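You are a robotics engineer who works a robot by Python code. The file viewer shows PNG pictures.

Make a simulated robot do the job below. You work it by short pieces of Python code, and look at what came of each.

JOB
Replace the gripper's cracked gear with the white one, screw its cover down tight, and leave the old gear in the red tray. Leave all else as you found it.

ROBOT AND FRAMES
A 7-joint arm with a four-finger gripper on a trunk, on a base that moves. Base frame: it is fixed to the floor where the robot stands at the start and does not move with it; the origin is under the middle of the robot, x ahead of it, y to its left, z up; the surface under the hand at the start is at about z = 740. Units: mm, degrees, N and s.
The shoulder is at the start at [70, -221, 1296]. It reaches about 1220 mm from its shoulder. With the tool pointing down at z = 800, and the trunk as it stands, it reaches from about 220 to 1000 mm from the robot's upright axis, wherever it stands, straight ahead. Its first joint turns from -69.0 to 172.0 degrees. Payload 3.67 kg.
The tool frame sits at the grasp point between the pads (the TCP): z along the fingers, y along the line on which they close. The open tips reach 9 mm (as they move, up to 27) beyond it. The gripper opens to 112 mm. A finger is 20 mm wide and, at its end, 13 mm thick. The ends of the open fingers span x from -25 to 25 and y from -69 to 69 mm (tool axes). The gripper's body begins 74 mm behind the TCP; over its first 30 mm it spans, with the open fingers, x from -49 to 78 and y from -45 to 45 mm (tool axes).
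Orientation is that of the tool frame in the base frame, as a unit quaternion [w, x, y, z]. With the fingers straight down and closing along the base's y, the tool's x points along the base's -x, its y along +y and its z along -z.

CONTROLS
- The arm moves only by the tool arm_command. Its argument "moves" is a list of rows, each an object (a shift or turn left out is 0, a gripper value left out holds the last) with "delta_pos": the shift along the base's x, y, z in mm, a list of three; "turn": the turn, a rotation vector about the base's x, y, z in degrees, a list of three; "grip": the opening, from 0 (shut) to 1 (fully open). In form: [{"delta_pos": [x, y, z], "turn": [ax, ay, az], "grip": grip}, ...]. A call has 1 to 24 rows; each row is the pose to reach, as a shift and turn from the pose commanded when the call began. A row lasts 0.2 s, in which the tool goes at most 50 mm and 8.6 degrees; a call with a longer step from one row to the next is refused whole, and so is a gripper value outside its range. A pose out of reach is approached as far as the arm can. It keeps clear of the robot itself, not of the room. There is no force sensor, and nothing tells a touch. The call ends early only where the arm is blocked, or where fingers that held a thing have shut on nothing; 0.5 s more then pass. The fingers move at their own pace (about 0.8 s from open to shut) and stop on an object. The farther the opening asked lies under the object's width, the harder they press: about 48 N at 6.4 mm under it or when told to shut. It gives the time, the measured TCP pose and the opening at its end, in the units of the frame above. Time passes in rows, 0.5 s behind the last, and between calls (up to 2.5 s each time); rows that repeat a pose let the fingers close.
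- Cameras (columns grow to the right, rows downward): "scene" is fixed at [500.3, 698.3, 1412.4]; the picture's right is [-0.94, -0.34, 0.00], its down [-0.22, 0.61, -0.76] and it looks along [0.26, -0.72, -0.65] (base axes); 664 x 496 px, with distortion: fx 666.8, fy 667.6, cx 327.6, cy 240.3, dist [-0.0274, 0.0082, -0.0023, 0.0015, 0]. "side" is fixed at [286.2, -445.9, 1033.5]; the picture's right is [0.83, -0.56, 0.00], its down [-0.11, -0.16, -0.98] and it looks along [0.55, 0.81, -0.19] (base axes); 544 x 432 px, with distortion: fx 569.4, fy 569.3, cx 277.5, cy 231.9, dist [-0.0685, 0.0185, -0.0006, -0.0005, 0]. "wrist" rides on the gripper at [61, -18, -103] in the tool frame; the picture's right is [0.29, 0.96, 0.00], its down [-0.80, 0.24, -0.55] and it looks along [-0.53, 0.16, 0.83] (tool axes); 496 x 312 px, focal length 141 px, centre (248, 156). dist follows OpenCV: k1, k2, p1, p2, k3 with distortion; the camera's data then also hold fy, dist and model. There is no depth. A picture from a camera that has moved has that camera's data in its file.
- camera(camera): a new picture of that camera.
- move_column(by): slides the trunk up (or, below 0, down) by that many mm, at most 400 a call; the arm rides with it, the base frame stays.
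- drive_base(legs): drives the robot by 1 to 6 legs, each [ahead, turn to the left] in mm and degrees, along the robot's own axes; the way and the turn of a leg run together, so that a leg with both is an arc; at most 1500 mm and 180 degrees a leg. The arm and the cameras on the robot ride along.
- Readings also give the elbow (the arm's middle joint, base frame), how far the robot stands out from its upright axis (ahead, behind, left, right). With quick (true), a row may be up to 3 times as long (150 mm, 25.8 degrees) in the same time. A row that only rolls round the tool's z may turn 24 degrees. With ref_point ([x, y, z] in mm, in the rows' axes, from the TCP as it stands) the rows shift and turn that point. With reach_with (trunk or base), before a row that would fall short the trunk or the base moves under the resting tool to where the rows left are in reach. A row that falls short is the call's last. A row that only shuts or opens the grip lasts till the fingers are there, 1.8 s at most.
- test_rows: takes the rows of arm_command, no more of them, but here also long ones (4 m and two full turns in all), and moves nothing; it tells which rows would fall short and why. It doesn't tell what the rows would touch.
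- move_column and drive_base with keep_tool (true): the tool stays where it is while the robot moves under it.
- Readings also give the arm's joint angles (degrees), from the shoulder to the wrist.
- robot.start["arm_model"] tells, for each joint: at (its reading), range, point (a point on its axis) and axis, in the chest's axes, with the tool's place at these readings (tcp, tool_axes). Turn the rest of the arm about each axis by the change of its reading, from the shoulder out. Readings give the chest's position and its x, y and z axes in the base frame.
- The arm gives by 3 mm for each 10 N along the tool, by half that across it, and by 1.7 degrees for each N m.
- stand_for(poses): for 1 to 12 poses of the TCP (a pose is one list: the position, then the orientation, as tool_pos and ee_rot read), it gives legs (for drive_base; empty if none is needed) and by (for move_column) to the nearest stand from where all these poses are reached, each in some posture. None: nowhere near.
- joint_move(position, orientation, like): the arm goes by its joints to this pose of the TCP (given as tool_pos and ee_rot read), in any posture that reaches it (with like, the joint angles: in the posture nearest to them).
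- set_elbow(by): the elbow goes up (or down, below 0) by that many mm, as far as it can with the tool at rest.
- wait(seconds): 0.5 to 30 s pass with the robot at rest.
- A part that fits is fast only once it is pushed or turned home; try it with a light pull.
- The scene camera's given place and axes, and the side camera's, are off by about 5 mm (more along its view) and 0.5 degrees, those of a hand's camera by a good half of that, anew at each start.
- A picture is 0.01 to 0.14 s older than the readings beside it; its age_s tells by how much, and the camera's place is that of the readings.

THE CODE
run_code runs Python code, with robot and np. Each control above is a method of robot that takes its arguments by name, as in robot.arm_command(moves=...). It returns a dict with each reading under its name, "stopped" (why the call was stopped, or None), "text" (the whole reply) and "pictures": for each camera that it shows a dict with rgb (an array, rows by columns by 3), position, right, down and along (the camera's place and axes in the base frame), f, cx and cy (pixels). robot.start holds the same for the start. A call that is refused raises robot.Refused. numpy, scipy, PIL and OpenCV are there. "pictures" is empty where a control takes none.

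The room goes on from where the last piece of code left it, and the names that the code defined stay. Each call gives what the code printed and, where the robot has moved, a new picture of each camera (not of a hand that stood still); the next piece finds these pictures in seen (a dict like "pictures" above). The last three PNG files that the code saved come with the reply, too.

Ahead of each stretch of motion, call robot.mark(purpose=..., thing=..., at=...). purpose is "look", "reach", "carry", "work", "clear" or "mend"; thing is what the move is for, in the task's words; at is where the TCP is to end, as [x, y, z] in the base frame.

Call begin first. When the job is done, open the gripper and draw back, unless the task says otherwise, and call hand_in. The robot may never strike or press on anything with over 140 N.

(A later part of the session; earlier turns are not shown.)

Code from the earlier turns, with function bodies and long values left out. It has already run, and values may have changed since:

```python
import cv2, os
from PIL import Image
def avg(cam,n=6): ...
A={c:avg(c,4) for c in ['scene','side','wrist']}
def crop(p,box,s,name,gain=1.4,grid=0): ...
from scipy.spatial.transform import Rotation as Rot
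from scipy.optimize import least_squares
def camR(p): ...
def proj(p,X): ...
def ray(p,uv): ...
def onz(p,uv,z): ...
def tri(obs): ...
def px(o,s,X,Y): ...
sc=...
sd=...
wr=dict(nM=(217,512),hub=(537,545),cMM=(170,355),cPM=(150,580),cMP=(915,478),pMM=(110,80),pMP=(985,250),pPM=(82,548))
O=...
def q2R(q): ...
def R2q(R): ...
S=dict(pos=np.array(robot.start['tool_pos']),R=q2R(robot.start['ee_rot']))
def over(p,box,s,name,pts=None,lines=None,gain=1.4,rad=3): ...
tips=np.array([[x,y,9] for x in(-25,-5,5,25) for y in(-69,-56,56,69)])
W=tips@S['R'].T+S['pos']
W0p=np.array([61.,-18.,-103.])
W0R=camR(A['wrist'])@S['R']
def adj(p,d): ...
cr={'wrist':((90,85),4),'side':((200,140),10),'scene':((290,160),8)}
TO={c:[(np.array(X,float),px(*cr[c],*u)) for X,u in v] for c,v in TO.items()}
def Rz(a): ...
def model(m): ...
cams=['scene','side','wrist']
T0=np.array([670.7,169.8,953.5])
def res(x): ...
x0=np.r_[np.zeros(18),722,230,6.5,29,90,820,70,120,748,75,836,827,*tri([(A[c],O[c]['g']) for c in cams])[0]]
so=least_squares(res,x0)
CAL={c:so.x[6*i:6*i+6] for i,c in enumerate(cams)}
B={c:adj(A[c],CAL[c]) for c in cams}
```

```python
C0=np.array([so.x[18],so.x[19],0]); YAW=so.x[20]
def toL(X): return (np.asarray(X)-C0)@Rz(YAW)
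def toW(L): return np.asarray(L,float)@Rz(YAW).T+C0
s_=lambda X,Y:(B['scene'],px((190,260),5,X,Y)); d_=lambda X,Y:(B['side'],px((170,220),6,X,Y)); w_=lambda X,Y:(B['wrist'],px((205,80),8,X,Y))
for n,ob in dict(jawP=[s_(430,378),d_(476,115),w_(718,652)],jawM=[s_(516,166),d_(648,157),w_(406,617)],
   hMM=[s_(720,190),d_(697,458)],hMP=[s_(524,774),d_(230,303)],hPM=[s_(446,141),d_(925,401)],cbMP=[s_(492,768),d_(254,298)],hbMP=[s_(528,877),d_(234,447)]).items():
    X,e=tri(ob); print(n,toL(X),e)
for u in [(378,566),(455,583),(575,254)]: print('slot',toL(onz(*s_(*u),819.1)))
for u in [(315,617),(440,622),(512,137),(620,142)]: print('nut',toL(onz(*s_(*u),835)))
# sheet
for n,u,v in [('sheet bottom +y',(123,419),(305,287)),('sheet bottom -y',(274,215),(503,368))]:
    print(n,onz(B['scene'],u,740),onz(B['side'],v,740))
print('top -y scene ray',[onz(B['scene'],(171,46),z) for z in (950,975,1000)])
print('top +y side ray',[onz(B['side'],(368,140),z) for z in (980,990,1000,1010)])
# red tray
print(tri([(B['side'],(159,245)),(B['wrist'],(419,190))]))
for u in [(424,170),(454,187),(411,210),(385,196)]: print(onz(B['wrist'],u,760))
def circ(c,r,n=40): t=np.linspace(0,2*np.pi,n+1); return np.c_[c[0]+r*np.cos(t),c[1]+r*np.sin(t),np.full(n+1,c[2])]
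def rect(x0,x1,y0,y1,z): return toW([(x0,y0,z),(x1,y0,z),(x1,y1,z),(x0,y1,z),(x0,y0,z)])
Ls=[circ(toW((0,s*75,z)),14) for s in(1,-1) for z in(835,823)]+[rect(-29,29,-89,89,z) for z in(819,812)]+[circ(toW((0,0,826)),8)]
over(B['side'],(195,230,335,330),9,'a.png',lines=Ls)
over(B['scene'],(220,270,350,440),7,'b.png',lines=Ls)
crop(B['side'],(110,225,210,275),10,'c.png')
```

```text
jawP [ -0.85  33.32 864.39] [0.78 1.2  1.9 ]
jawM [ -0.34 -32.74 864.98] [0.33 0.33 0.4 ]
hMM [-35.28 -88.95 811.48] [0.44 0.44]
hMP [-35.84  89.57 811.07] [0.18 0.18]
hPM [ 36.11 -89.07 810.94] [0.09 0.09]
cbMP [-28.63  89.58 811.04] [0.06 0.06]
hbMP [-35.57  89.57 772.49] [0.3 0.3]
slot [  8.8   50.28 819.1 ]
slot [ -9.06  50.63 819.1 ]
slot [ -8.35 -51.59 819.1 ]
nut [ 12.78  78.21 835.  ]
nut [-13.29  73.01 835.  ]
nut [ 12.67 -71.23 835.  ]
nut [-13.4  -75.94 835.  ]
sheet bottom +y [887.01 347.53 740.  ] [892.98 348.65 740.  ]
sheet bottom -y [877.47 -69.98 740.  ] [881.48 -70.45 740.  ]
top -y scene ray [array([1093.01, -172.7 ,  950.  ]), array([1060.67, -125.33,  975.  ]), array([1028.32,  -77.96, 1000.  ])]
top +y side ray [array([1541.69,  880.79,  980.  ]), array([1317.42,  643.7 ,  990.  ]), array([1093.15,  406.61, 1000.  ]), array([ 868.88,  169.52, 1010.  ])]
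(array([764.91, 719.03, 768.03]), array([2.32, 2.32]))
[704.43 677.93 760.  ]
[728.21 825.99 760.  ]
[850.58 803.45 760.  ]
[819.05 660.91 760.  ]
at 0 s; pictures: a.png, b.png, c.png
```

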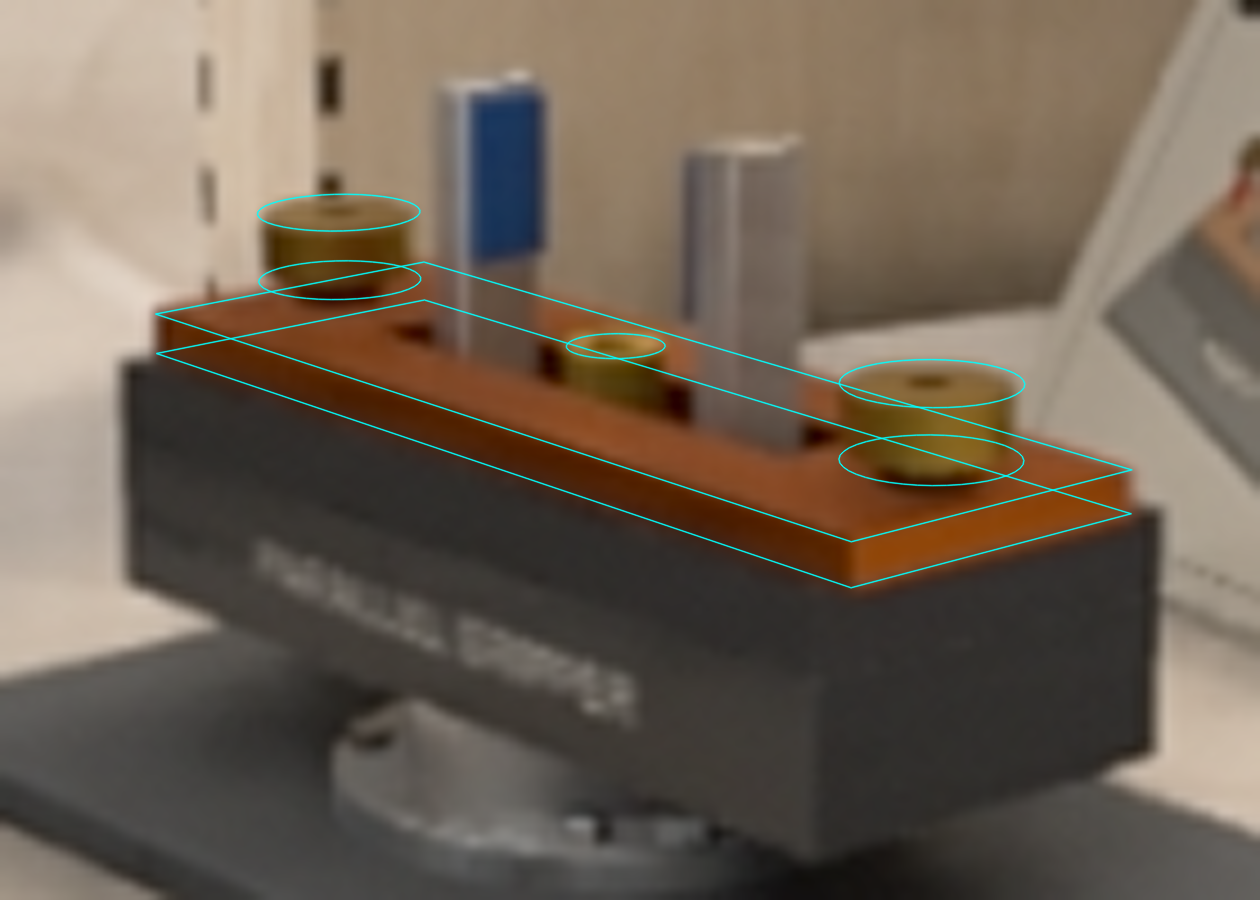

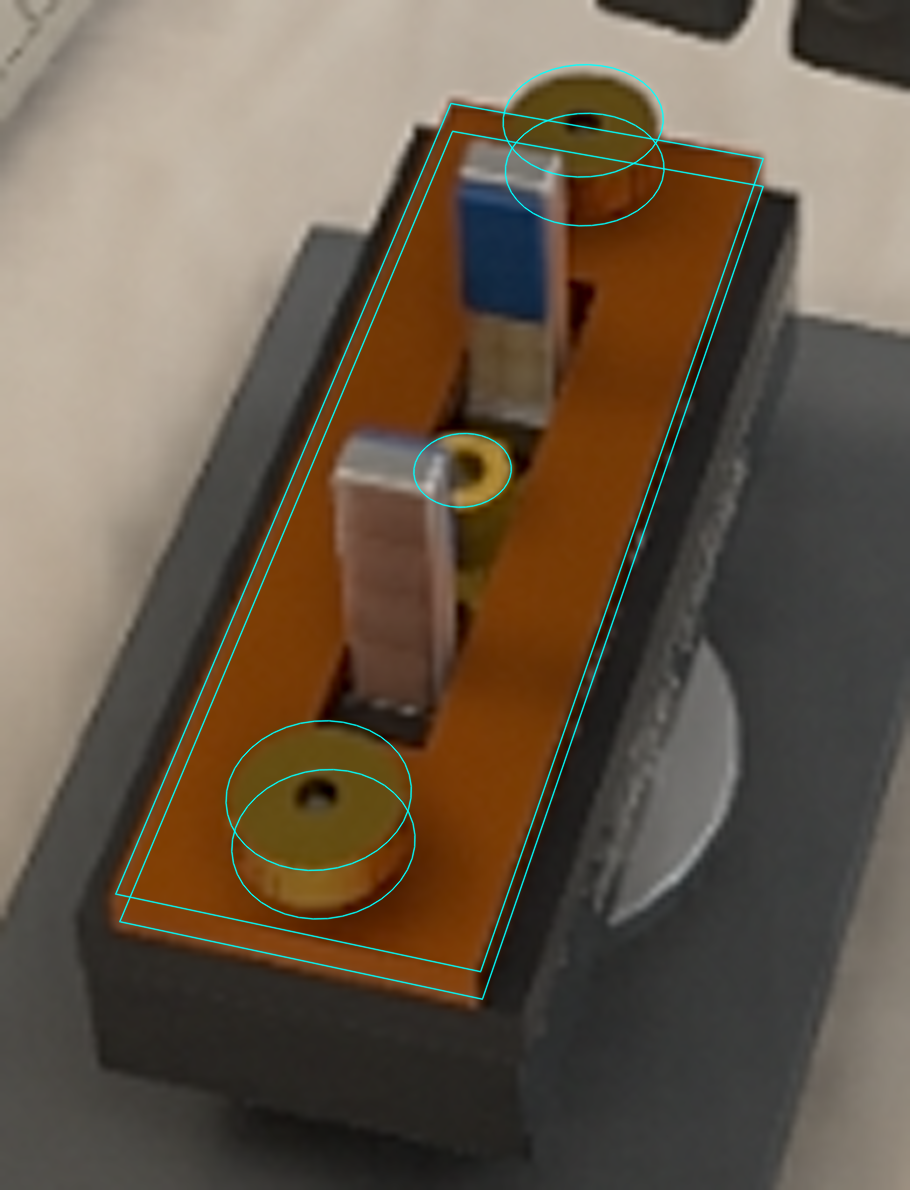

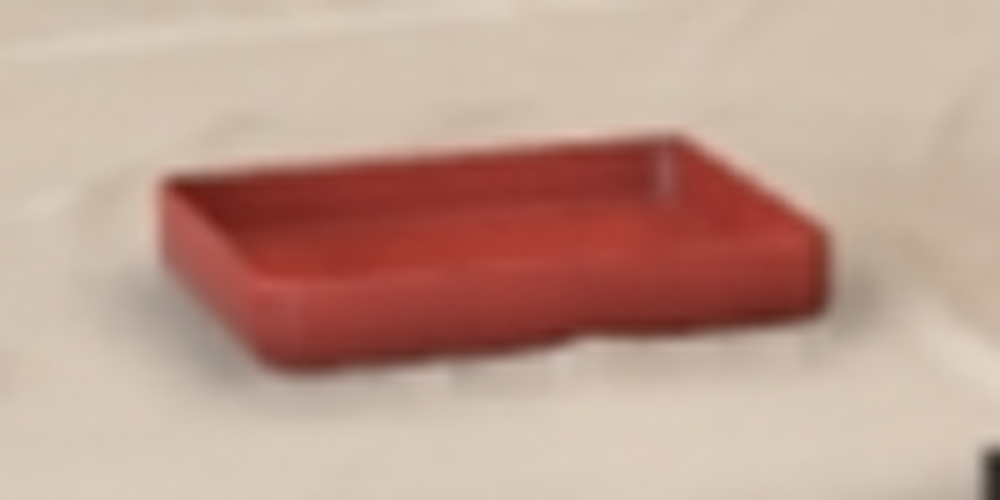

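```python
RD=np.diag([-1.,1,-1])
def Rt(yaw): return Rz(yaw)@RD
def pose(p,yaw): return [float(v) for v in p]+[float(v) for v in R2q(Rt(yaw))]
ps=[pose((770,730,790),60),pose((770,730,880),60),pose((680,-109,780),96),pose(toW((0,0,840)),96),pose(toW((0,75,850)),6),pose(toW((0,-75,850)),6)]
print(robot.stand_for(poses=ps)['text']); print(robot.stand_for(poses=ps[:1])['text']); print(robot.stand_for(poses=ps[2:])['text'])
print('table edge',[onz(B['scene'],u,740) for u in[(414,478),(531,247),(600,100)]],[onz(B['wrist'],u,740) for u in[(258,0),(346,56),(470,146)]])
print('float',[onz(B['scene'],(600,480),z) for z in(0,150,300)],[onz(B['scene'],(660,400),z) for z in(0,150,300)])
print('shelf',onz(B['scene'],(596,200),0))
print('box',[onz(B['side'],(216,200),z) for z in(900,880,860)],[onz(B['scene'],(0,248),z) for z in(1000,1100,1200)],[onz(B['scene'],(104,494),z) for z in(740,780)],onz(B['wrist'],(368,203),740))
print(onz(B['side'],(312,264),740))
crop(B['scene'],(0,0,664,496),2,'a.png'); crop(B['side'],(0,0,544,432),2,'b.png'); crop(B['wrist'],(340,130,496,312),6,'c.png')
```

```text
legs: [[0.0, 59.0], [437.3, 0.0], [0.0, -59.0]]
by: 0.0
legs: [[0.0, 59.0], [437.3, 0.0], [0.0, -59.0]]
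by: 0.0
legs: [[75.0, 0.0]]
by: 0.0
table edge [array([546.75, 300.34, 740.  ]), array([ 478.14, -135.27,  740.  ]), array([ 405.02, -653.58,  740.  ])] [array([527.17, 141.44, 740.  ]), array([547.83, 319.05, 740.  ]), array([616.12, 751.46, 740.  ])]
float [array([ 192.94, -277.84,    0.  ]), array([ 225.92, -174.37,  150.  ]), array([258.9 , -70.89, 300.  ])] [array([  61.91, -562.99,    0.  ]), array([ 108.87, -429.1 ,  150.  ]), array([ 155.83, -295.22,  300.  ])]
shelf [  269.62 -1390.1      0.  ]
box [array([760.39, 435.78, 900.  ]), array([830.06, 565.48, 880.  ]), array([899.73, 695.17, 860.  ])] [array([ 950.81,  363.08, 1000.  ]), array([ 840.49,  444.1 , 1100.  ]), array([ 730.17,  525.11, 1200.  ])] [array([852.73, 436.02, 740.  ]), array([831.7 , 451.41, 780.  ])] [879.37 667.86 740.  ]
[1008.34  476.36  740.  ]
at 0 s; pictures: scene, wrist, side, a.png, b.png, c.png
```

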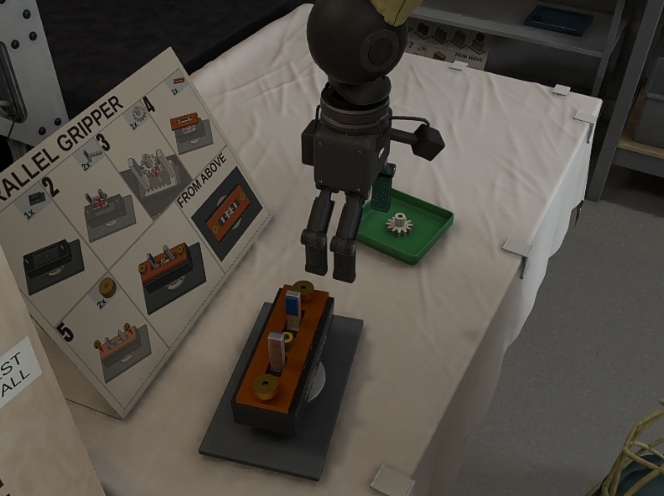

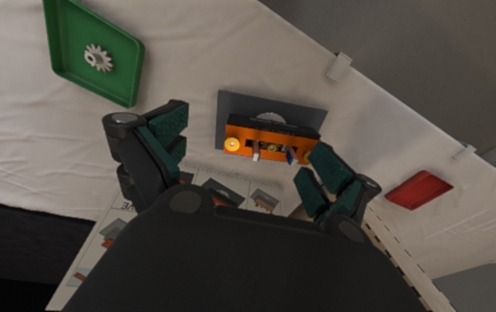

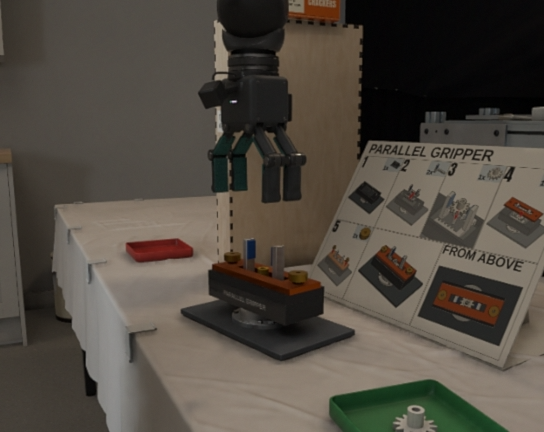

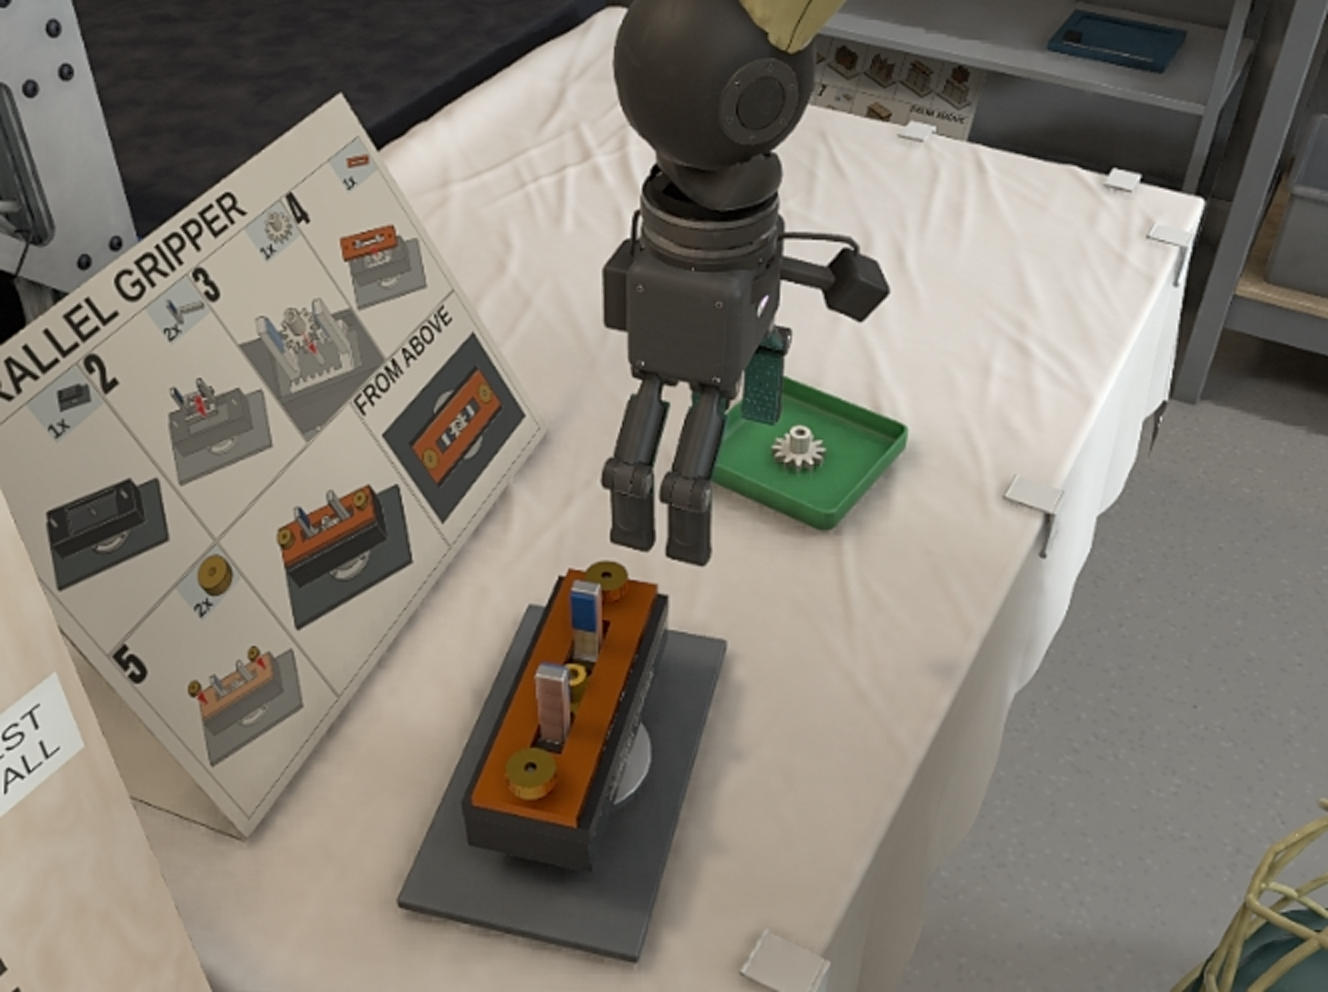

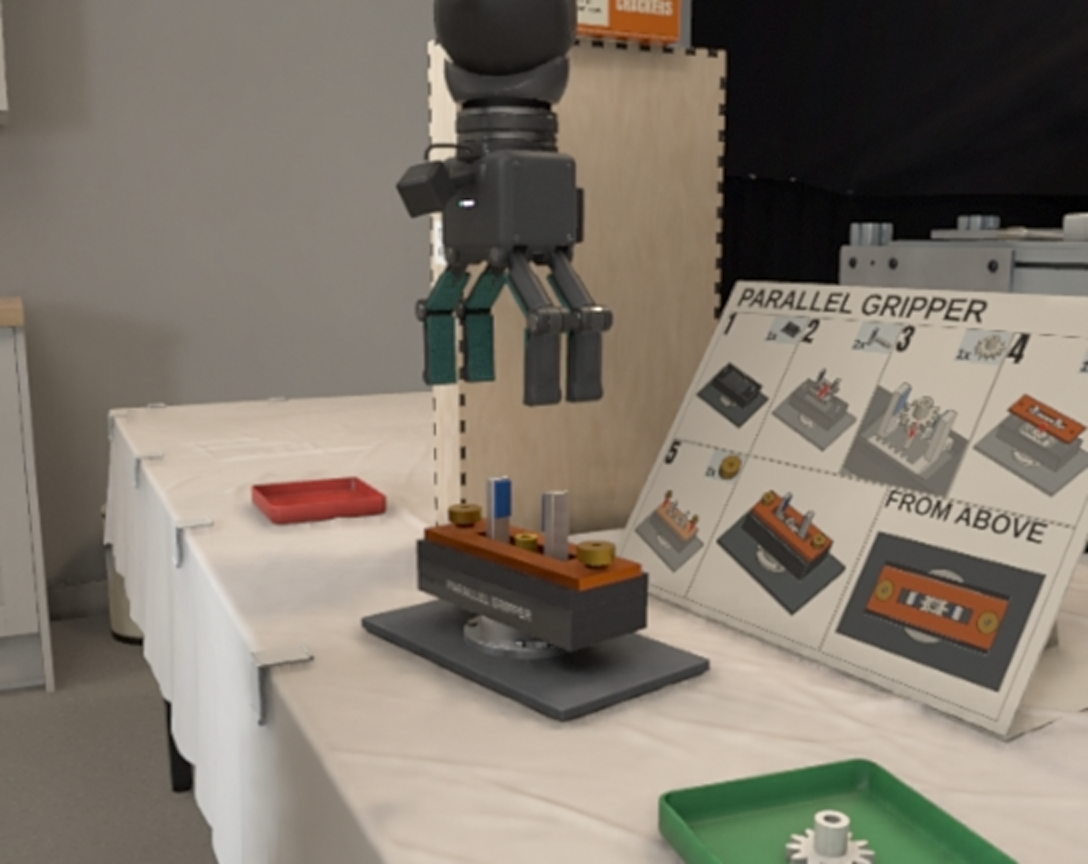

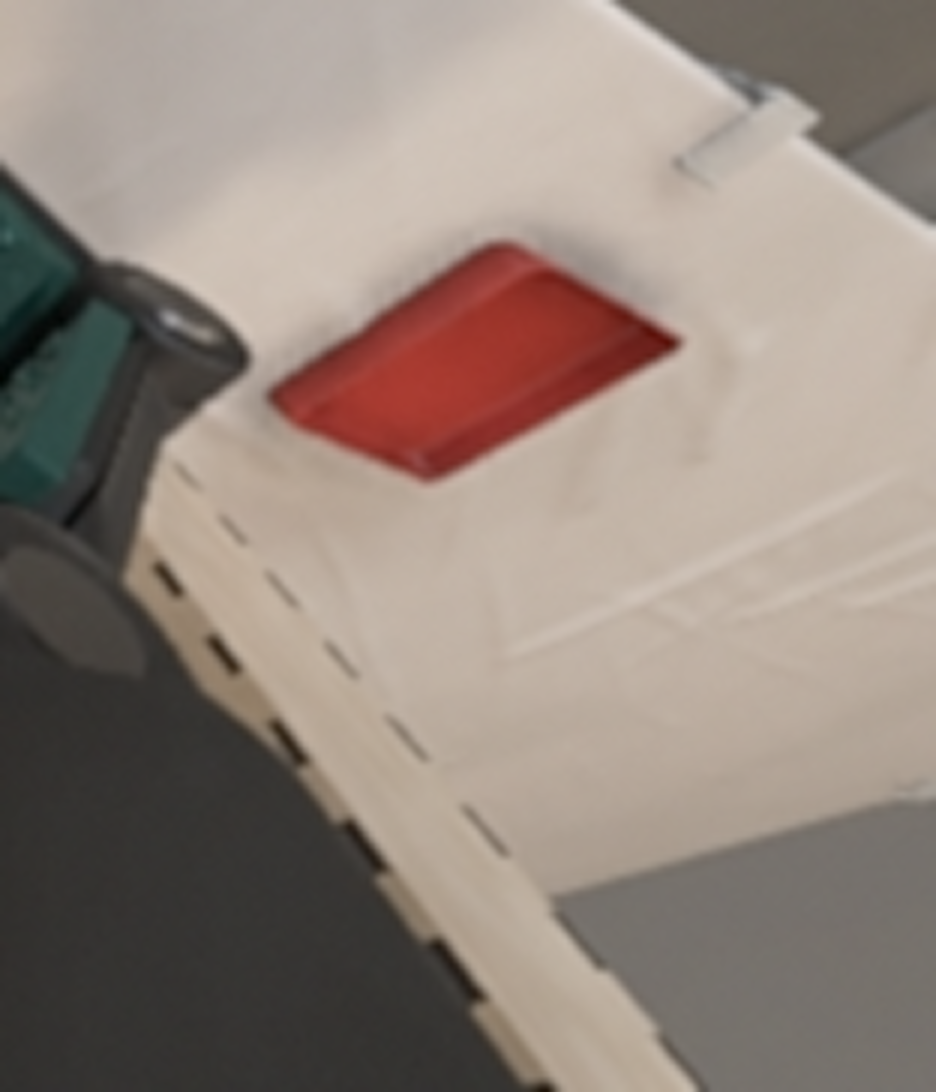

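```python
robot.mark(purpose='reach',thing="the cover's thumb nut",at=[671,170,953])
r=robot.drive_base(legs=[[0,60]],keep_tool=True)
print(r['text'])
```

```text
clock: 9.3
tool_pos: [668.3, 178.3, 954.0]
ee_rot: [-0.001, -0.006, 1.0, -0.002]
grip_width: 112.0
joint angles: [142.1, 24.4, -24.6, 127.3, -16.2, -9.2, 42.0]
elbow: [579.8, 113.9, 1643.5]
trunk travel left (down, up): [-743.0, 97.0]
robot x, y, heading: [-5.4, 2.1, 60.7]
stands out: [562.0, 280.0, 300.0, 554.0]
chest position: [0.8, -0.0, 1295.1]
chest axes: [[0.4904, 0.8715, -0.0003], [-0.8715, 0.4904, 0.0005], [0.0006, 0.0, 1.0]]
at 9 s; pictures: scene, wrist, side
```

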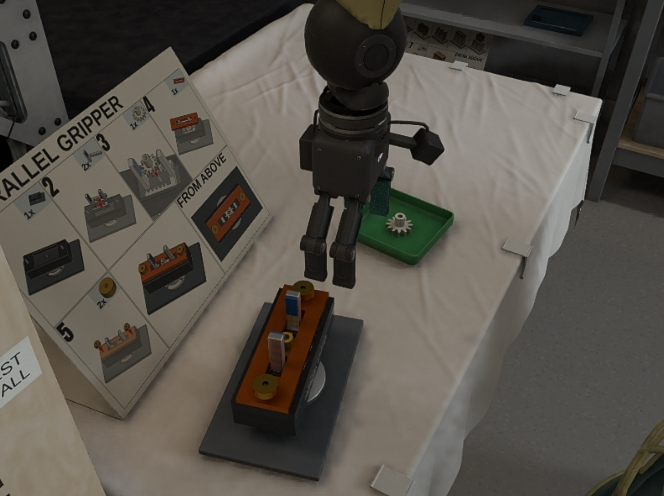

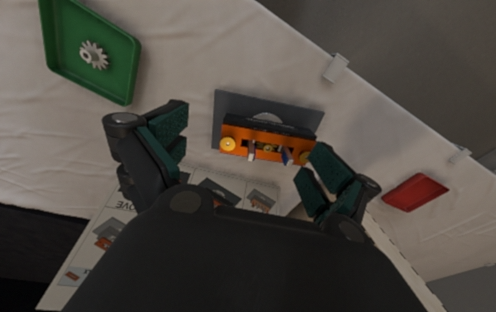

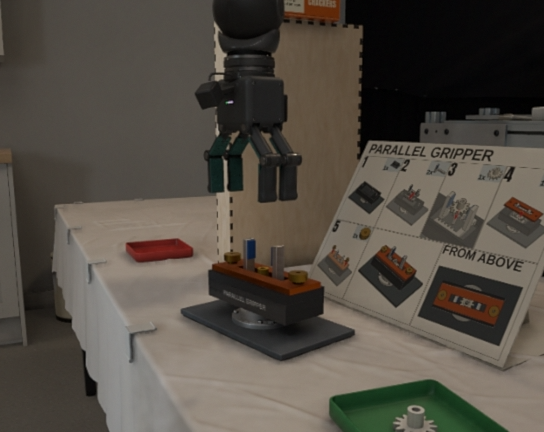

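```python
LOG=[]
CP=np.array(r['tool_pos'],float); CR=q2R(r['ee_rot'])
print(Rot.from_matrix(CR@RD.T).as_rotvec(degrees=True), seen['wrist']['position'], (seen['wrist']['position']-CP)@CR, Rot.from_matrix(camR(seen['wrist']).T@W0R@RD.T).as_rotvec(degrees=True))
def trow(p,yaw): return dict(delta_pos=[float(v) for v in np.array(p)-CP],turn=[float(v) for v in Rot.from_matrix(Rt(yaw)@CR.T).as_rotvec(degrees=True)])
nM=toW((0,-75,851)); nP=toW((0,75,851))
for nm,p in(('M',nM),('P',nP)):
  for sg in(1,-1):
    print(nm,sg,robot.test_rows(moves=[trow(p,sg*a) for a in [0,40,80]+list(range(100,310,10))])['text'])
for y in (0,96,-84):
    print('red',y,robot.test_rows(moves=[trow((725,230,920),y),trow((700,500,920),y),trow((765,725,880),y),trow((765,725,785),y)])['text'])
    print('green',y,robot.test_rows(moves=[trow((680,-109,900),y),trow((680,-109,780),y)])['text'])
```

```text
[-0.23  0.11  0.69] [ 608.6  159.  1056.4] [  60.13  -18.99 -102.2 ] [-0.37  0.14  0.49]
M 1 every row is in reach
M -1 every row is in reach
P 1 every row is in reach
P -1 every row is in reach
red 0 every row is in reach
green 0 every row is in reach
red 96 every row is in reach
green 96 every row is in reach
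red -84 every row is in reach
green -84 every row is in reach
at 9 s; pictures: scene, wrist, side
```

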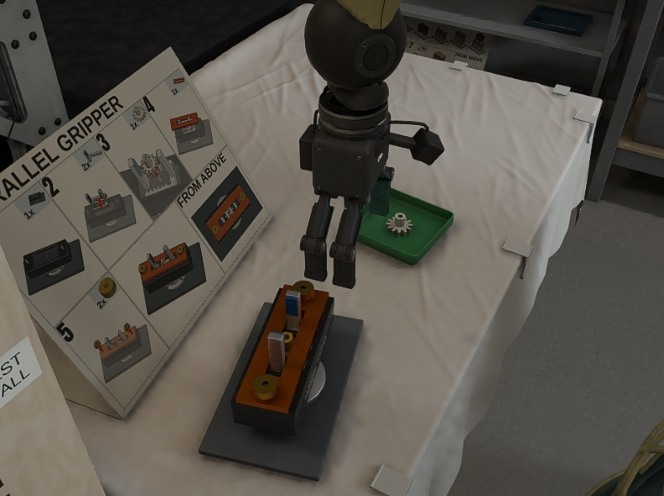

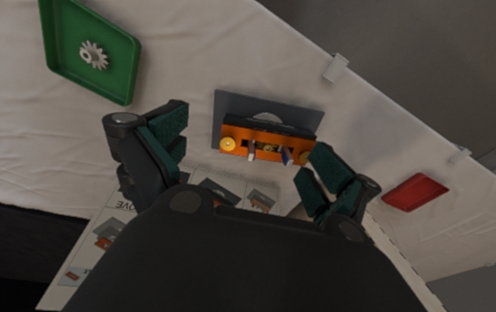

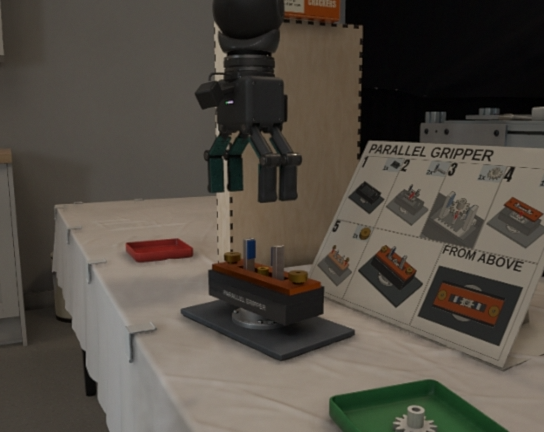

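```python
from scipy.interpolate import PchipInterpolator
ST=dict(p=np.array([669.0,177.6,953.6]),yaw=0.6,g=112.,tilt=np.zeros(2))
def Rfull(yaw,tilt): return Rot.from_rotvec([tilt[0],tilt[1],0],degrees=True).as_matrix()@Rt(yaw)
def record(r,tag):
    pics=r['pictures']
    e=dict(tag=tag,cp=ST['p'].copy(),yaw=ST['yaw'],tilt=ST['tilt'].copy(),g=ST['g'],pos=np.array(r['tool_pos']),R=q2R(r['ee_rot']),w=r['grip_width'],j=r['joint angles'],pics=pics)
    LOG.append(e)
    Rc=Rfull(ST['yaw'],ST['tilt'])
    s=f"[{len(LOG)-1}] {tag} t={r['clock']} stop={r['stopped']} cmd={ST['p']} yaw={ST['yaw']:.1f} dpos={e['pos']-ST['p']} drot={Rot.from_matrix(e['R']@Rc.T).as_rotvec(degrees=True)} w={e['w']} j={e['j']} trunk={r['trunk travel left (down, up)']}"
    if 'wrist' in pics:
        w=pics['wrist']; Rw=camR(w).T@W0R; e['Rw']=Rw; e['pw']=w['position']-Rw@W0p
        s+=f"\n     by cam: dpos={e['pw']-ST['p']} drot={Rot.from_matrix(Rw@Rc.T).as_rotvec(degrees=True)}"
    print(s); return e
def send(states,tag='',**kw):
    # states: list of (pos,yaw,grip_mm[,tilt])
    for i in range(0,len(states),24):
        ch=states[i:i+24]; R0=Rfull(ST['yaw'],ST['tilt']); rows=[]
        for s in ch:
            t=s[3] if len(s)>3 else ST['tilt']
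            rows.append(dict(delta_pos=[float(v) for v in np.array(s[0])-ST['p']],turn=[float(v) for v in Rot.from_matrix(Rfull(s[1],t)@R0.T).as_rotvec(degrees=True)],grip=float(np.clip(s[2]/112.,0,1))))
        r=robot.arm_command(moves=rows,**kw)
        s=ch[-1]; ST.update(p=np.array(s[0],float),yaw=float(s[1]),g=float(s[2]))
        if len(s)>3: ST['tilt']=np.array(s[3],float)
        e=record(r,tag)
        if r['stopped']: print(r['text']); raise RuntimeError('stopped')
    return r
def path(wps,v=35.,w=8.3,start=None):
    # smooth path through waypoints (pos,yaw,grip), eased at both ends
    s0=start or (ST['p'],ST['yaw'],ST['g'])
    Q=np.array([np.r_[s0[0],s0[1],s0[2]]]+[np.r_[a,b,c] for a,b,c in wps],float)
    cost=lambda D:np.maximum(np.linalg.norm(D[:,:3],axis=1)/v,np.abs(D[:,3])/w)+1e-9
    t=np.r_[0,np.cumsum(cost(np.diff(Q,axis=0)))]
    F=PchipInterpolator(t,Q)(np.linspace(0,t[-1],2001)); u=np.r_[0,np.cumsum(cost(np.diff(F,axis=0)))]
    n=2
    while True:
        st=np.ones(n); st[0]=.55; st[-1]=.35
        if n>2: st[-2]=.7
        if st.sum()>=u[-1]: break
        n+=1
    uu=np.cumsum(st)/st.sum()*u[-1]
    G=np.array([np.interp(uu,u,F[:,k]) for k in range(5)]).T
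    return [(g[:3],g[3],g[4]) for g in G]
PIC1=dict(seen)
nM=toW((0,-75,0)); nP=toW((0,75,0)); Z=np.array([0,0,1.])
Y0=YAW-115
pl=path([(nM+Z*915,Y0+12,44),(nM+Z*874,Y0,36)],v=25)
print(len(pl))
robot.mark(purpose='reach',thing="the cover's first thumb nut",at=list(nM+Z*850))
r=send(pl,'hover M'); print(r['text'])
```

```text
15
[0] hover M t=13.5 stop=None cmd=[733.6  155.69 874.  ] yaw=-108.4 dpos=[-0.9  -1.09  1.1 ] drot=[0.08 0.48 0.05] w=35.9 j=[130.0, 26.1, -27.3, 117.8, 37.3, -9.9, 95.3] trunk=[-743.0, 97.0]
clock: 13.5
tool_pos: [732.7, 154.6, 875.1]
ee_rot: [-0.003, 0.811, 0.585, -0.003]
grip_width: 35.9
joint angles: [130.0, 26.1, -27.3, 117.8, 37.3, -9.9, 95.3]
elbow: [623.7, 156.7, 1566.1]
joints allow a turn about the tool's z of: [110.0, -360.0]
trunk travel left (down, up): [-743.0, 97.0]
robot x, y, heading: [-5.4, 2.1, 60.7]
stands out: [578.0, 280.0, 300.0, 623.0]
chest position: [0.9, -0.3, 1295.1]
chest axes: [[0.4905, 0.8714, -0.0002], [-0.8714, 0.4905, 0.0007], [0.0007, -0.0002, 1.0]]
at 13 s; pictures: scene, wrist, side
```

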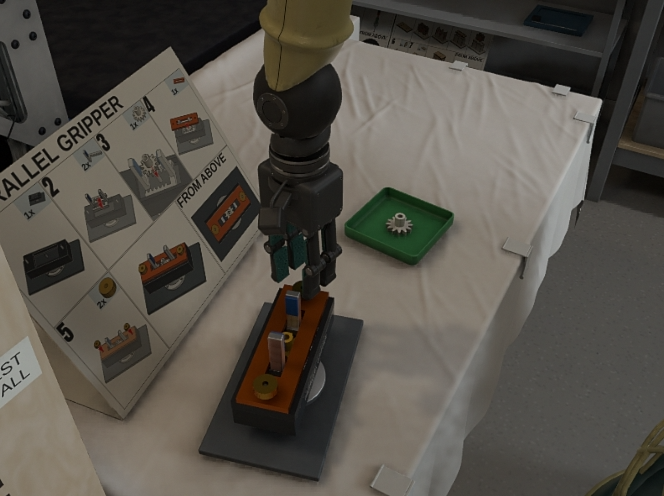

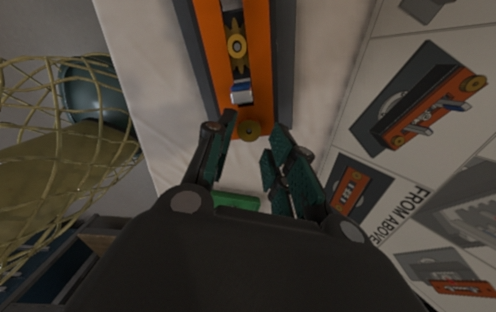

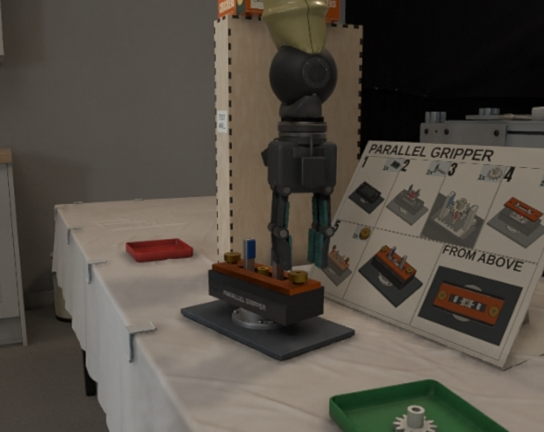

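```python
_rec=record
def record(r,tag):
    r=dict(r); r['pictures']={c:robot.camera(camera=c)['pictures'][c] for c in cams}
    return _rec(r,tag)
LOG.pop(); e=record(r,'hover M')
def cal(e): return {c:adj(e['pics'][c],CAL[c]) for c in cams}
def fingers(p,R,w,tz=27,h=47):
    Ls=[]
    for sx in(1,-1):
        for sy in(1,-1):
            a,b=5*sx,25*sx; c,d=sy*w/2,sy*(w/2+13)
            Ls.append(np.array([(a,c,tz-h),(a,c,tz),(a,d,tz),(b,d,tz),(b,c,tz),(a,c,tz),(b,c,tz),(b,c,tz-h)])@R.T+p)
    return Ls
def asm():
    Ls=[circ(toW((0,s*75,z)),13) for s in(1,-1) for z in(835,)]+[rect(-29,29,-89.5,89.5,819),rect(-9,9,-51,51,819),circ(toW((0,0,826)),8)]
    Ls+=[rect(-7,7,s*29,s*37,865) for s in(1,-1)]
    return Ls
b=cal(e); Ls=asm()+fingers(e['cp'],Rt(e['yaw']),36)
over(b['side'],(240,180,350,300),9,'a.png',lines=Ls,gain=2)
over(b['scene'],(255,215,355,335),9,'b.png',lines=Ls,gain=2)
over(b['wrist'],(170,10,330,210),6,'c.png',lines=Ls,gain=2)
```

```text
[0] hover M t=13.5 stop=None cmd=[733.6  155.69 874.  ] yaw=-108.4 dpos=[-0.9  -1.09  1.1 ] drot=[0.08 0.48 0.05] w=35.9 j=[130.0, 26.1, -27.3, 117.8, 37.3, -9.9, 95.3] trunk=[-743.0, 97.0]
     by cam: dpos=[-0.63 -0.01  0.06] drot=[ 0.24  0.47 -0.06]
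at 13 s; pictures: a.png, b.png, c.png
```

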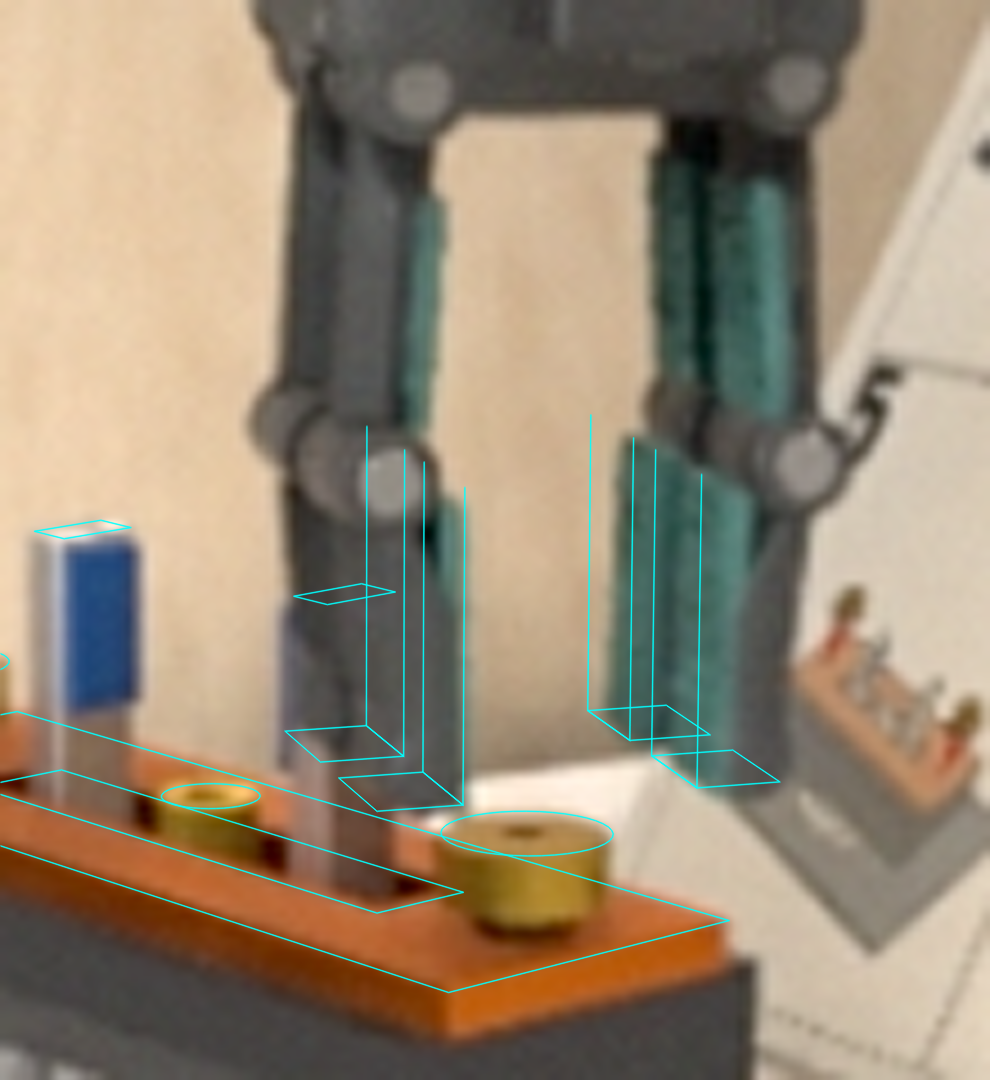

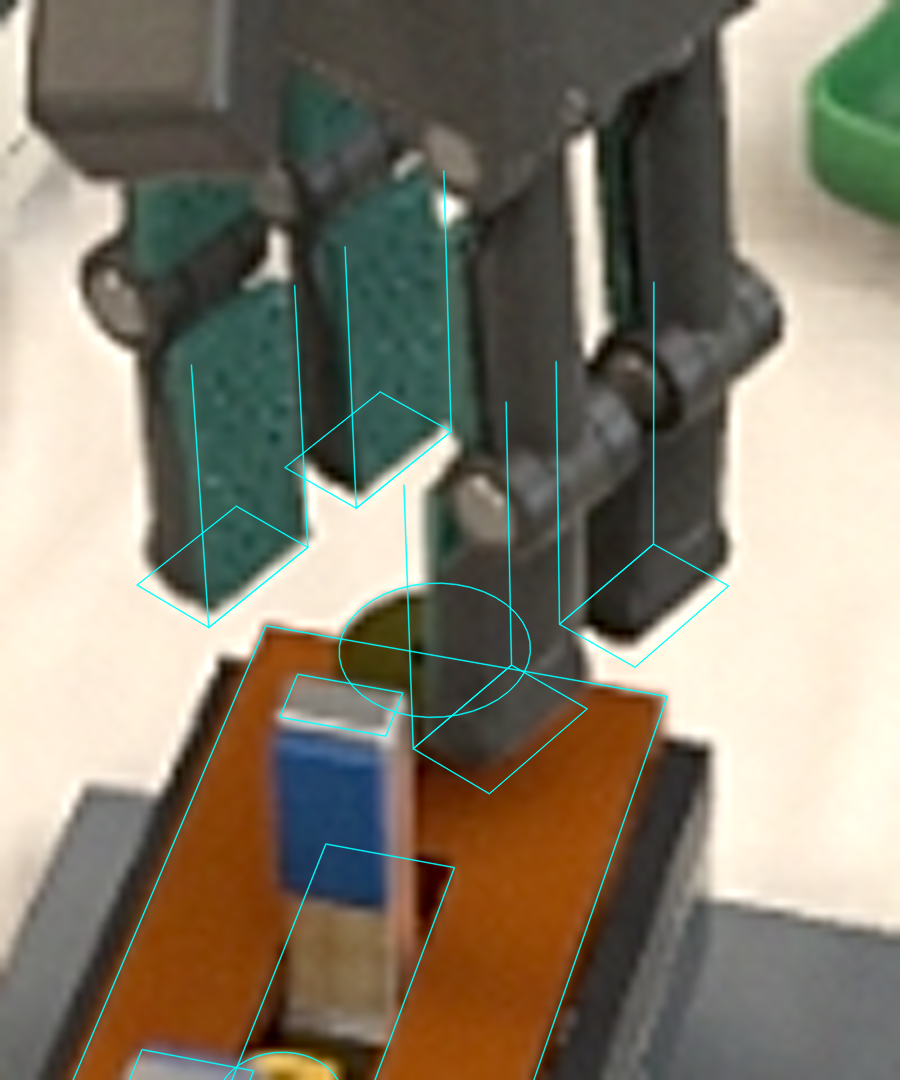

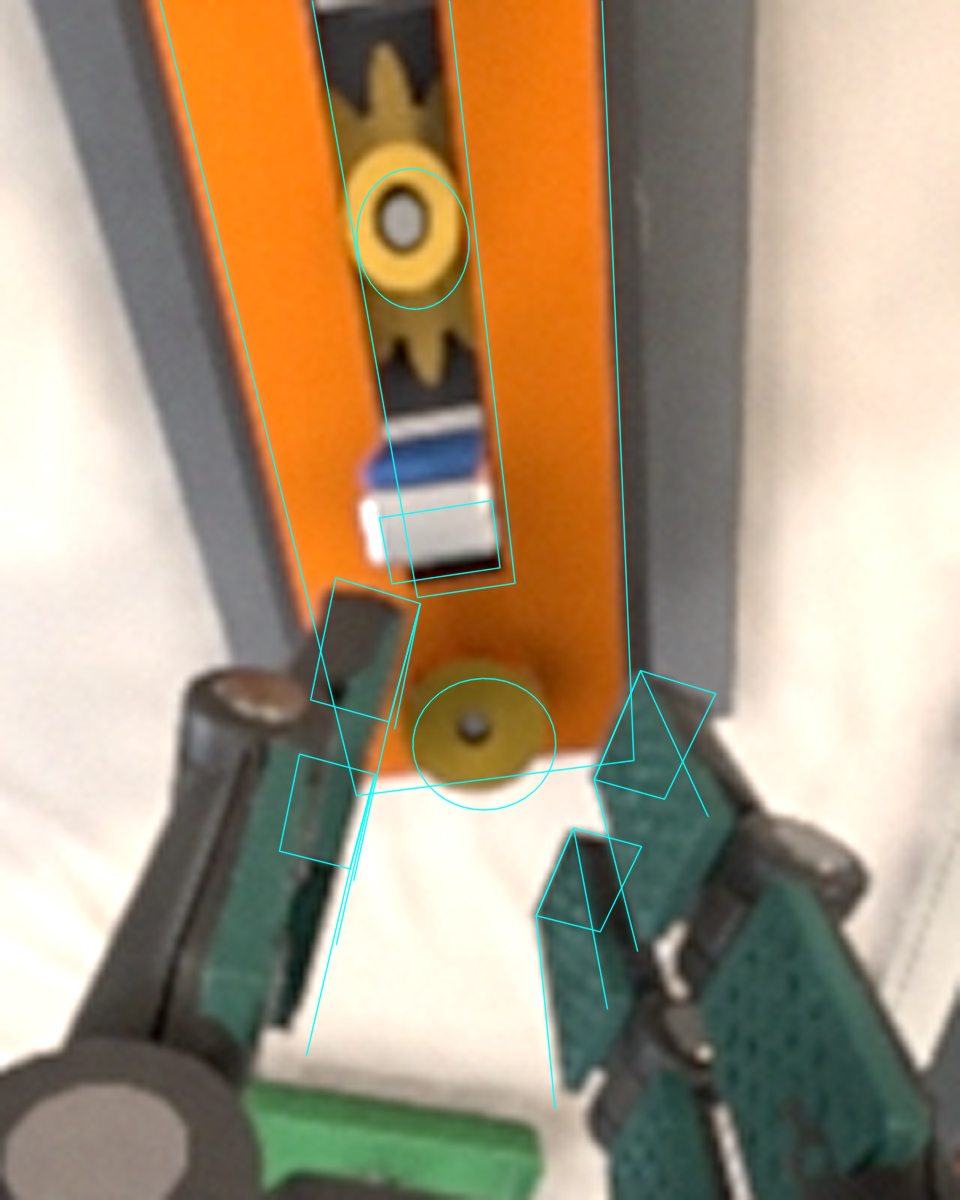

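```python
from scipy.ndimage import map_coordinates, gaussian_filter1d
def gray(p): return (np.asarray(p['rgb'],float)@[.299,.587,.114])
def seg(a,b,n,m=.08):
    a=np.array(a,float);b=np.array(b,float); t=np.linspace(m,1-m,n)[:,None]; return a+(b-a)*t,np.tile((b-a)/np.linalg.norm(b-a),(n,1))
def arc(c,r,n):
    t=np.linspace(0,2*np.pi,n,endpoint=False); return np.c_[c[0]+r*np.cos(t),c[1]+r*np.sin(t),np.full(n,c[2])],np.c_[-np.sin(t),np.cos(t),0*t]
def rectE(w,l,z,nw,nl,c=(0,0)):
    x,y=c
    return [seg((x-w,y-l,z),(x+w,y-l,z),nw),seg((x+w,y-l,z),(x+w,y+l,z),nl),seg((x+w,y+l,z),(x-w,y+l,z),nw),seg((x-w,y+l,z),(x-w,y-l,z),nl)]
def cat(E): return np.vstack([a for a,b in E]),np.vstack([b for a,b in E])
def hitbox(o,X,lo,hi):
    d=X-o; d=np.where(np.abs(d)<1e-9,1e-9,d); t1=(np.array(lo)-o)/d; t2=(np.array(hi)-o)/d
    a=np.minimum(t1,t2).max(1); b=np.maximum(t1,t2).min(1); return (a<b)&(a<1)&(b>0)
def asmE(D,st):
    E=rectE(D['pw'],D['pl'],D['pz'],14,22)+rectE(D['hw'],D['hl'],D['hz'],8,20)
    E+=[seg((a*D['hw'],b*D['hl'],773),(a*D['hw'],b*D['hl'],811),5) for a in(1,-1) for b in(1,-1)]
    if 'c' in st: E+=rectE(D['cw'],D['cl'],819,10,24)+rectE(D['sw'],D['sl'],819,3,12)
    if 'M' in st: E+=[arc((0,-D['nd'],D['nz']),D['nr'],24)]
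    if 'P' in st: E+=[arc((0,D['nd'],D['nz']),D['nr'],24)]
    if 'g' in st: E+=[arc((0,0,D['gz']),D['gr'],20)]
    if 'j' in st:
        for s,k in((1,'jP'),(-1,'jM')):
            E+=rectE(D['jw'],D['jt'],D['jz'],4,2,(0,s*D[k]))
            E+=[seg((a*D['jw'],s*(D[k]+D['jt']),822),(a*D['jw'],s*(D[k]+D['jt']),862),7) for a in(1,-1)]
    return cat(E)
def asmOcc(o,X,st):
    bx=[((-35,-88.5,773),(35,88.5,810))]
    if 'c' in st: bx+=[((-28,-88.5,810),(-10,88.5,818.3)),((10,-88.5,810),(28,88.5,818.3)),((-28,52,810),(28,88.5,818.3)),((-28,-88.5,810),(28,-52,818.3))]
    h=np.zeros(len(X),bool)
    for lo,hi in bx: h|=hitbox(o,X,lo,hi)
    def other(lo,hi):
        ins=((X>=lo)&(X<=hi)).all(1); return hitbox(o,X,lo,hi)&~ins
    for s in(1,-1):
        h|=other((-9,s*32-8,800),(9,s*32+8,867)); h|=hitbox(o,X,(-6,s*33-2.5,800),(6,s*33+2.5,863))
        if ('P' if s>0 else 'M') in st: h|=other((-14,s*75-14,819),(14,s*75+14,837))
        else: h|=other((-4,s*75-4,811),(4,s*75+4,835))
    if 'g' in st: h|=other((-8.6,-8.6,805),(8.6,8.6,828))
    return h
def tipz(w): return 27-(56-np.sqrt(56**2-min(41.2,abs(w/2-14.8))**2))
def toolE(D,w):
    E=[]; tz=tipz(w)+D['tz']; 
    for sx in(1,-1):
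        for sy in(1,-1):
            c=sy*(w/2+D['fo'])
            for x in(15-D['fw'],15+D['fw']): E.append(seg((sx*x,c,tz-40),(sx*x,c,tz),6))
            E.append(seg((sx*7,c,tz),(sx*23,c,tz),5))
    return cat(E)
def toolOcc(o,X,w,m):
    h=np.zeros(len(X),bool); tz=tipz(w)
    for sy in(1,-1):
        for sx in(1,-1):
            ys=sorted([sy*(w/2-m),sy*(w/2+13+m)]); h|=hitbox(o,X,(sx*15-10-m,ys[0],tz-47),(sx*15+10+m,ys[1],tz+m))
        ys=sorted([sy*(w/2+1),sy*(w/2+22)]); h|=hitbox(o,X,(-30,ys[0],tz-60),(30,ys[1],tz-41))
        for f in(.15,.4,.65,.9):
            yc=(w/2+10)*(1-f)+25*f; zc=(tz-50)*(1-f)-79*f; h|=hitbox(o,X,(-27,sy*yc-12,zc-9),(27,sy*yc+12,zc+9))
    h|=hitbox(o,X,(-40,-42,-200),(36,42,-72))
    if np.linalg.norm(o-W0p)>20: h|=hitbox(o,X,(36,-45,-140),(90,10,-88))
    return h
def findedge(G,u,n,rng):
    t=np.arange(-rng-1.5,rng+1.51,.1); tg=np.c_[-n[:,1],n[:,0]]; pr=0
    for k in(-.7,0,.7):
        Q=u[:,None]+n[:,None]*t[None,:,None]+k*tg[:,None]; pr=pr+map_coordinates(G,[Q[...,1],Q[...,0]],order=1,mode='nearest')/3
    g=np.abs(gaussian_filter1d(pr,6,axis=1,order=1,mode='nearest'))*10
    pk=np.zeros_like(g,bool); pk[:,1:-1]=(g[:,1:-1]>=g[:,2:])&(g[:,1:-1]>g[:,:-2]); pk&=np.abs(t)<=rng
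    sc_=np.where(pk,g*np.exp(-.5*(t/rng)**2),0); i=sc_.argmax(1); s=np.where(sc_.max(1)>0,g[np.arange(len(g)),i],0)
    return u+n*t[i][:,None],s
PR=dict(pw=(70,1),pl=(120,1),pz=(747.5,1.5),hw=(36,.7),hl=(89.7,.7),hz=(811,.7),cw=(29,.5),cl=(89.7,.7),sw=(9,.5),sl=(51,1),nd=(75,.4),nz=(835,1),nr=(13,.3),gz=(826,1),gr=(8,.3),jw=(7.5,.5),jt=(4,.5),jz=(865,1),jP=(33,1.5),jM=(33,1.5),tz=(0,.4),fo=(0,.4),fw=(9.7,.4),
  scene=(CAL['scene'],np.array([3,3,5,.3,.3,.3])),side=(CAL['side'],np.array([3,3,5,.3,.3,.3])),wrist=(CAL['wrist'],np.array([2,2,3,.3,.3,.3])),bias=(np.array([.3,-3,0,0,0,0]),np.array([4,4,2,.3,.3,.6])))
VIEWS=[dict(name='v0',pics=A,p=T0,R=S['R'],w=112,st='cMPgj',free=True,sig=(1.5,.2))]
def addview(i,st,sig=(.4,.15),tool=True):
    e=LOG[i]; R=Rot.from_matrix([e['R'],e['Rw']]).mean().as_matrix()
    VIEWS.append(dict(name='L%d'%i,pics=e['pics'],p=e['cp'],R=R,w=e['w'],st=st,free=False,sig=sig,tool=tool))
D={k:np.array(v[0],float) for k,v in PR.items()}
def vpose(D,v):
    n=D[v['name']]; b=np.zeros(6) if v['free'] else D['bias']; Rb=Rot.from_rotvec(b[3:],degrees=True).as_matrix(); ref=C0+Z*850
    return Rb@(v['p']-ref)+ref+b[:3]+n[:3],Rot.from_rotvec(n[3:],degrees=True).as_matrix()@Rb@v['R']
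def wcam(pic,p,R,d):
    q=dict(pic); q['position']=p+R@W0p; q['right'],q['down'],q['along']=W0R@R.T; return adj(q,d)
def vcams(D,v):
    p,R=vpose(D,v); return {c:(wcam(v['pics'][c],p,R,D[c]) if c=='wrist' else adj(v['pics'][c],D[c])) for c in cams}
def vpts(D,v):
    p,R=vpose(D,v); X,T=asmE(D,v['st']); X2,T2=toolE(D,v['w'])
    return np.vstack([toW(X),X2@R.T+p]),np.vstack([T@Rz(YAW).T,T2@R.T]),len(X)
def measure(D,v,rng):
    p,R=vpose(D,v); X,T,na=vpts(D,v); M={}
    for c,q in vcams(D,v).items():
        o=q['position']; u=proj(q,X); t=proj(q,X+T*.1)-u; t/=np.linalg.norm(t,axis=1)[:,None]; n=np.c_[t[:,1],-t[:,0]]
        hid=asmOcc(toL(o),toL(X),v['st']); ot=(o-p)@R; Xt=(X-p)@R
        hid[:na]|=toolOcc(ot,Xt[:na],v['w'],2.5); hid[na:]|=toolOcc(ot,Xt[na:],v['w'],-1.0)
        if not v.get('tool',True): hid[na:]=True
        H,W_=q['rgb'].shape[:2]; ok=~hid&(u[:,0]>4)&(u[:,1]>4)&(u[:,0]<W_-5)&(u[:,1]<H-5)&((X-o)@q['along']>10)
        m,s=findedge(gray(q),u,n,rng); ok&=s>3
        M[c]=(np.where(ok)[0],m[ok],n[ok],np.clip(s[ok]/12,.25,1))
    v['M']=M
def vres(D,v):
    X,_,_=vpts(D,v); r=[]
    for c,q in vcams(D,v).items():
        i,m,n,w=v['M'][c]; e=((proj(q,X[i])-m)*n).sum(1)/.35
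        r.append(w*np.sign(e)*np.sqrt(np.log1p(e*e))*.7)
    return np.concatenate(r)
def fit(views,keys,rngs=(2.5,1.5,1.2)):
    for v in views:
        PR[v['name']]=(np.zeros(6),np.repeat(v['sig'],3)); D.setdefault(v['name'],np.zeros(6))
    keys=list(keys)+[v['name'] for v in views]
    def un(x):
        E=dict(D); i=0
        for k in keys: n=D[k].size; E[k]=x[i:i+n].reshape(D[k].shape); i+=n
        return E
    def f(x):
        E=un(x); return np.concatenate([np.ravel((E[k]-PR[k][0])/PR[k][1]) for k in keys]+[vres(E,v) for v in views])
    for rg in rngs:
        for v in views: measure(D,v,rg)
        s=least_squares(f,np.concatenate([np.ravel(D[k]) for k in keys]),max_nfev=8,diff_step=None); D.update(un(s.x))
    return s
def showfit(v,c,box,s,name,gain=1.8):
    q=vcams(D,v)[c]; im=crop(q,box,s,None,gain).copy(); X,_,_=vpts(D,v); i,m,n,w=v['M'][c]
    for uu,col in((proj(q,X[i]),(0,255,255)),(m,(255,0,0))):
        for a in (uu-box[:2]+.5)*s-.5: cv2.circle(im,(int(round(a[0])),int(round(a[1]))),2 if col[0]==0 else 1,col,-1)
    Image.fromarray(im).save(name)
GK=list(PR.keys())
addview(0,'cMPgj')
import time; t=time.time(); s=fit(VIEWS,GK); print(time.time()-t,s.cost,len(s.fun))
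print({k:np.round(v,2).tolist() for k,v in D.items()})
print('tool in L',toL(vpose(D,VIEWS[1])[0]))
showfit(VIEWS[1],'side',(175,190,360,365),6,'a.png'); showfit(VIEWS[1],'scene',(190,220,380,490),4.5,'b.png'); showfit(VIEWS[1],'wrist',(170,0,330,210),6,'c.png')
```

```text
3.816115379333496 114.6618052000204 1550
{'pw': 70.49, 'pl': 119.6, 'pz': 747.18, 'hw': 35.98, 'hl': 89.69, 'hz': 810.95, 'cw': 29.31, 'cl': 89.73, 'sw': 8.96, 'sl': 51.38, 'nd': 74.81, 'nz': 833.87, 'nr': 13.2, 'gz': 825.61, 'gr': 8.18, 'jw': 7.69, 'jt': 4.33, 'jz': 863.54, 'jP': 33.46, 'jM': 33.65, 'tz': 0.25, 'fo': 0.78, 'fw': 9.53, 'scene': [3.06, -0.21, 6.64, 0.26, 0.33, 0.22], 'side': [-0.41, -0.71, -1.39, -0.05, -0.38, 0.2], 'wrist': [-2.26, -1.58, -2.05, 0.2, -0.05, -0.08], 'bias': [0.6, -2.96, -0.9, 0.08, -0.31, -0.02], 'v0': [-0.22, -1.79, -2.49, 0.1, -0.1, 0.15], 'L0': [0.0, 0.0, -0.04, 0.01, -0.08, -0.0]}
tool in L [  0.1  -78.03 873.  ]
at 13 s; pictures: a.png, b.png, c.png
```

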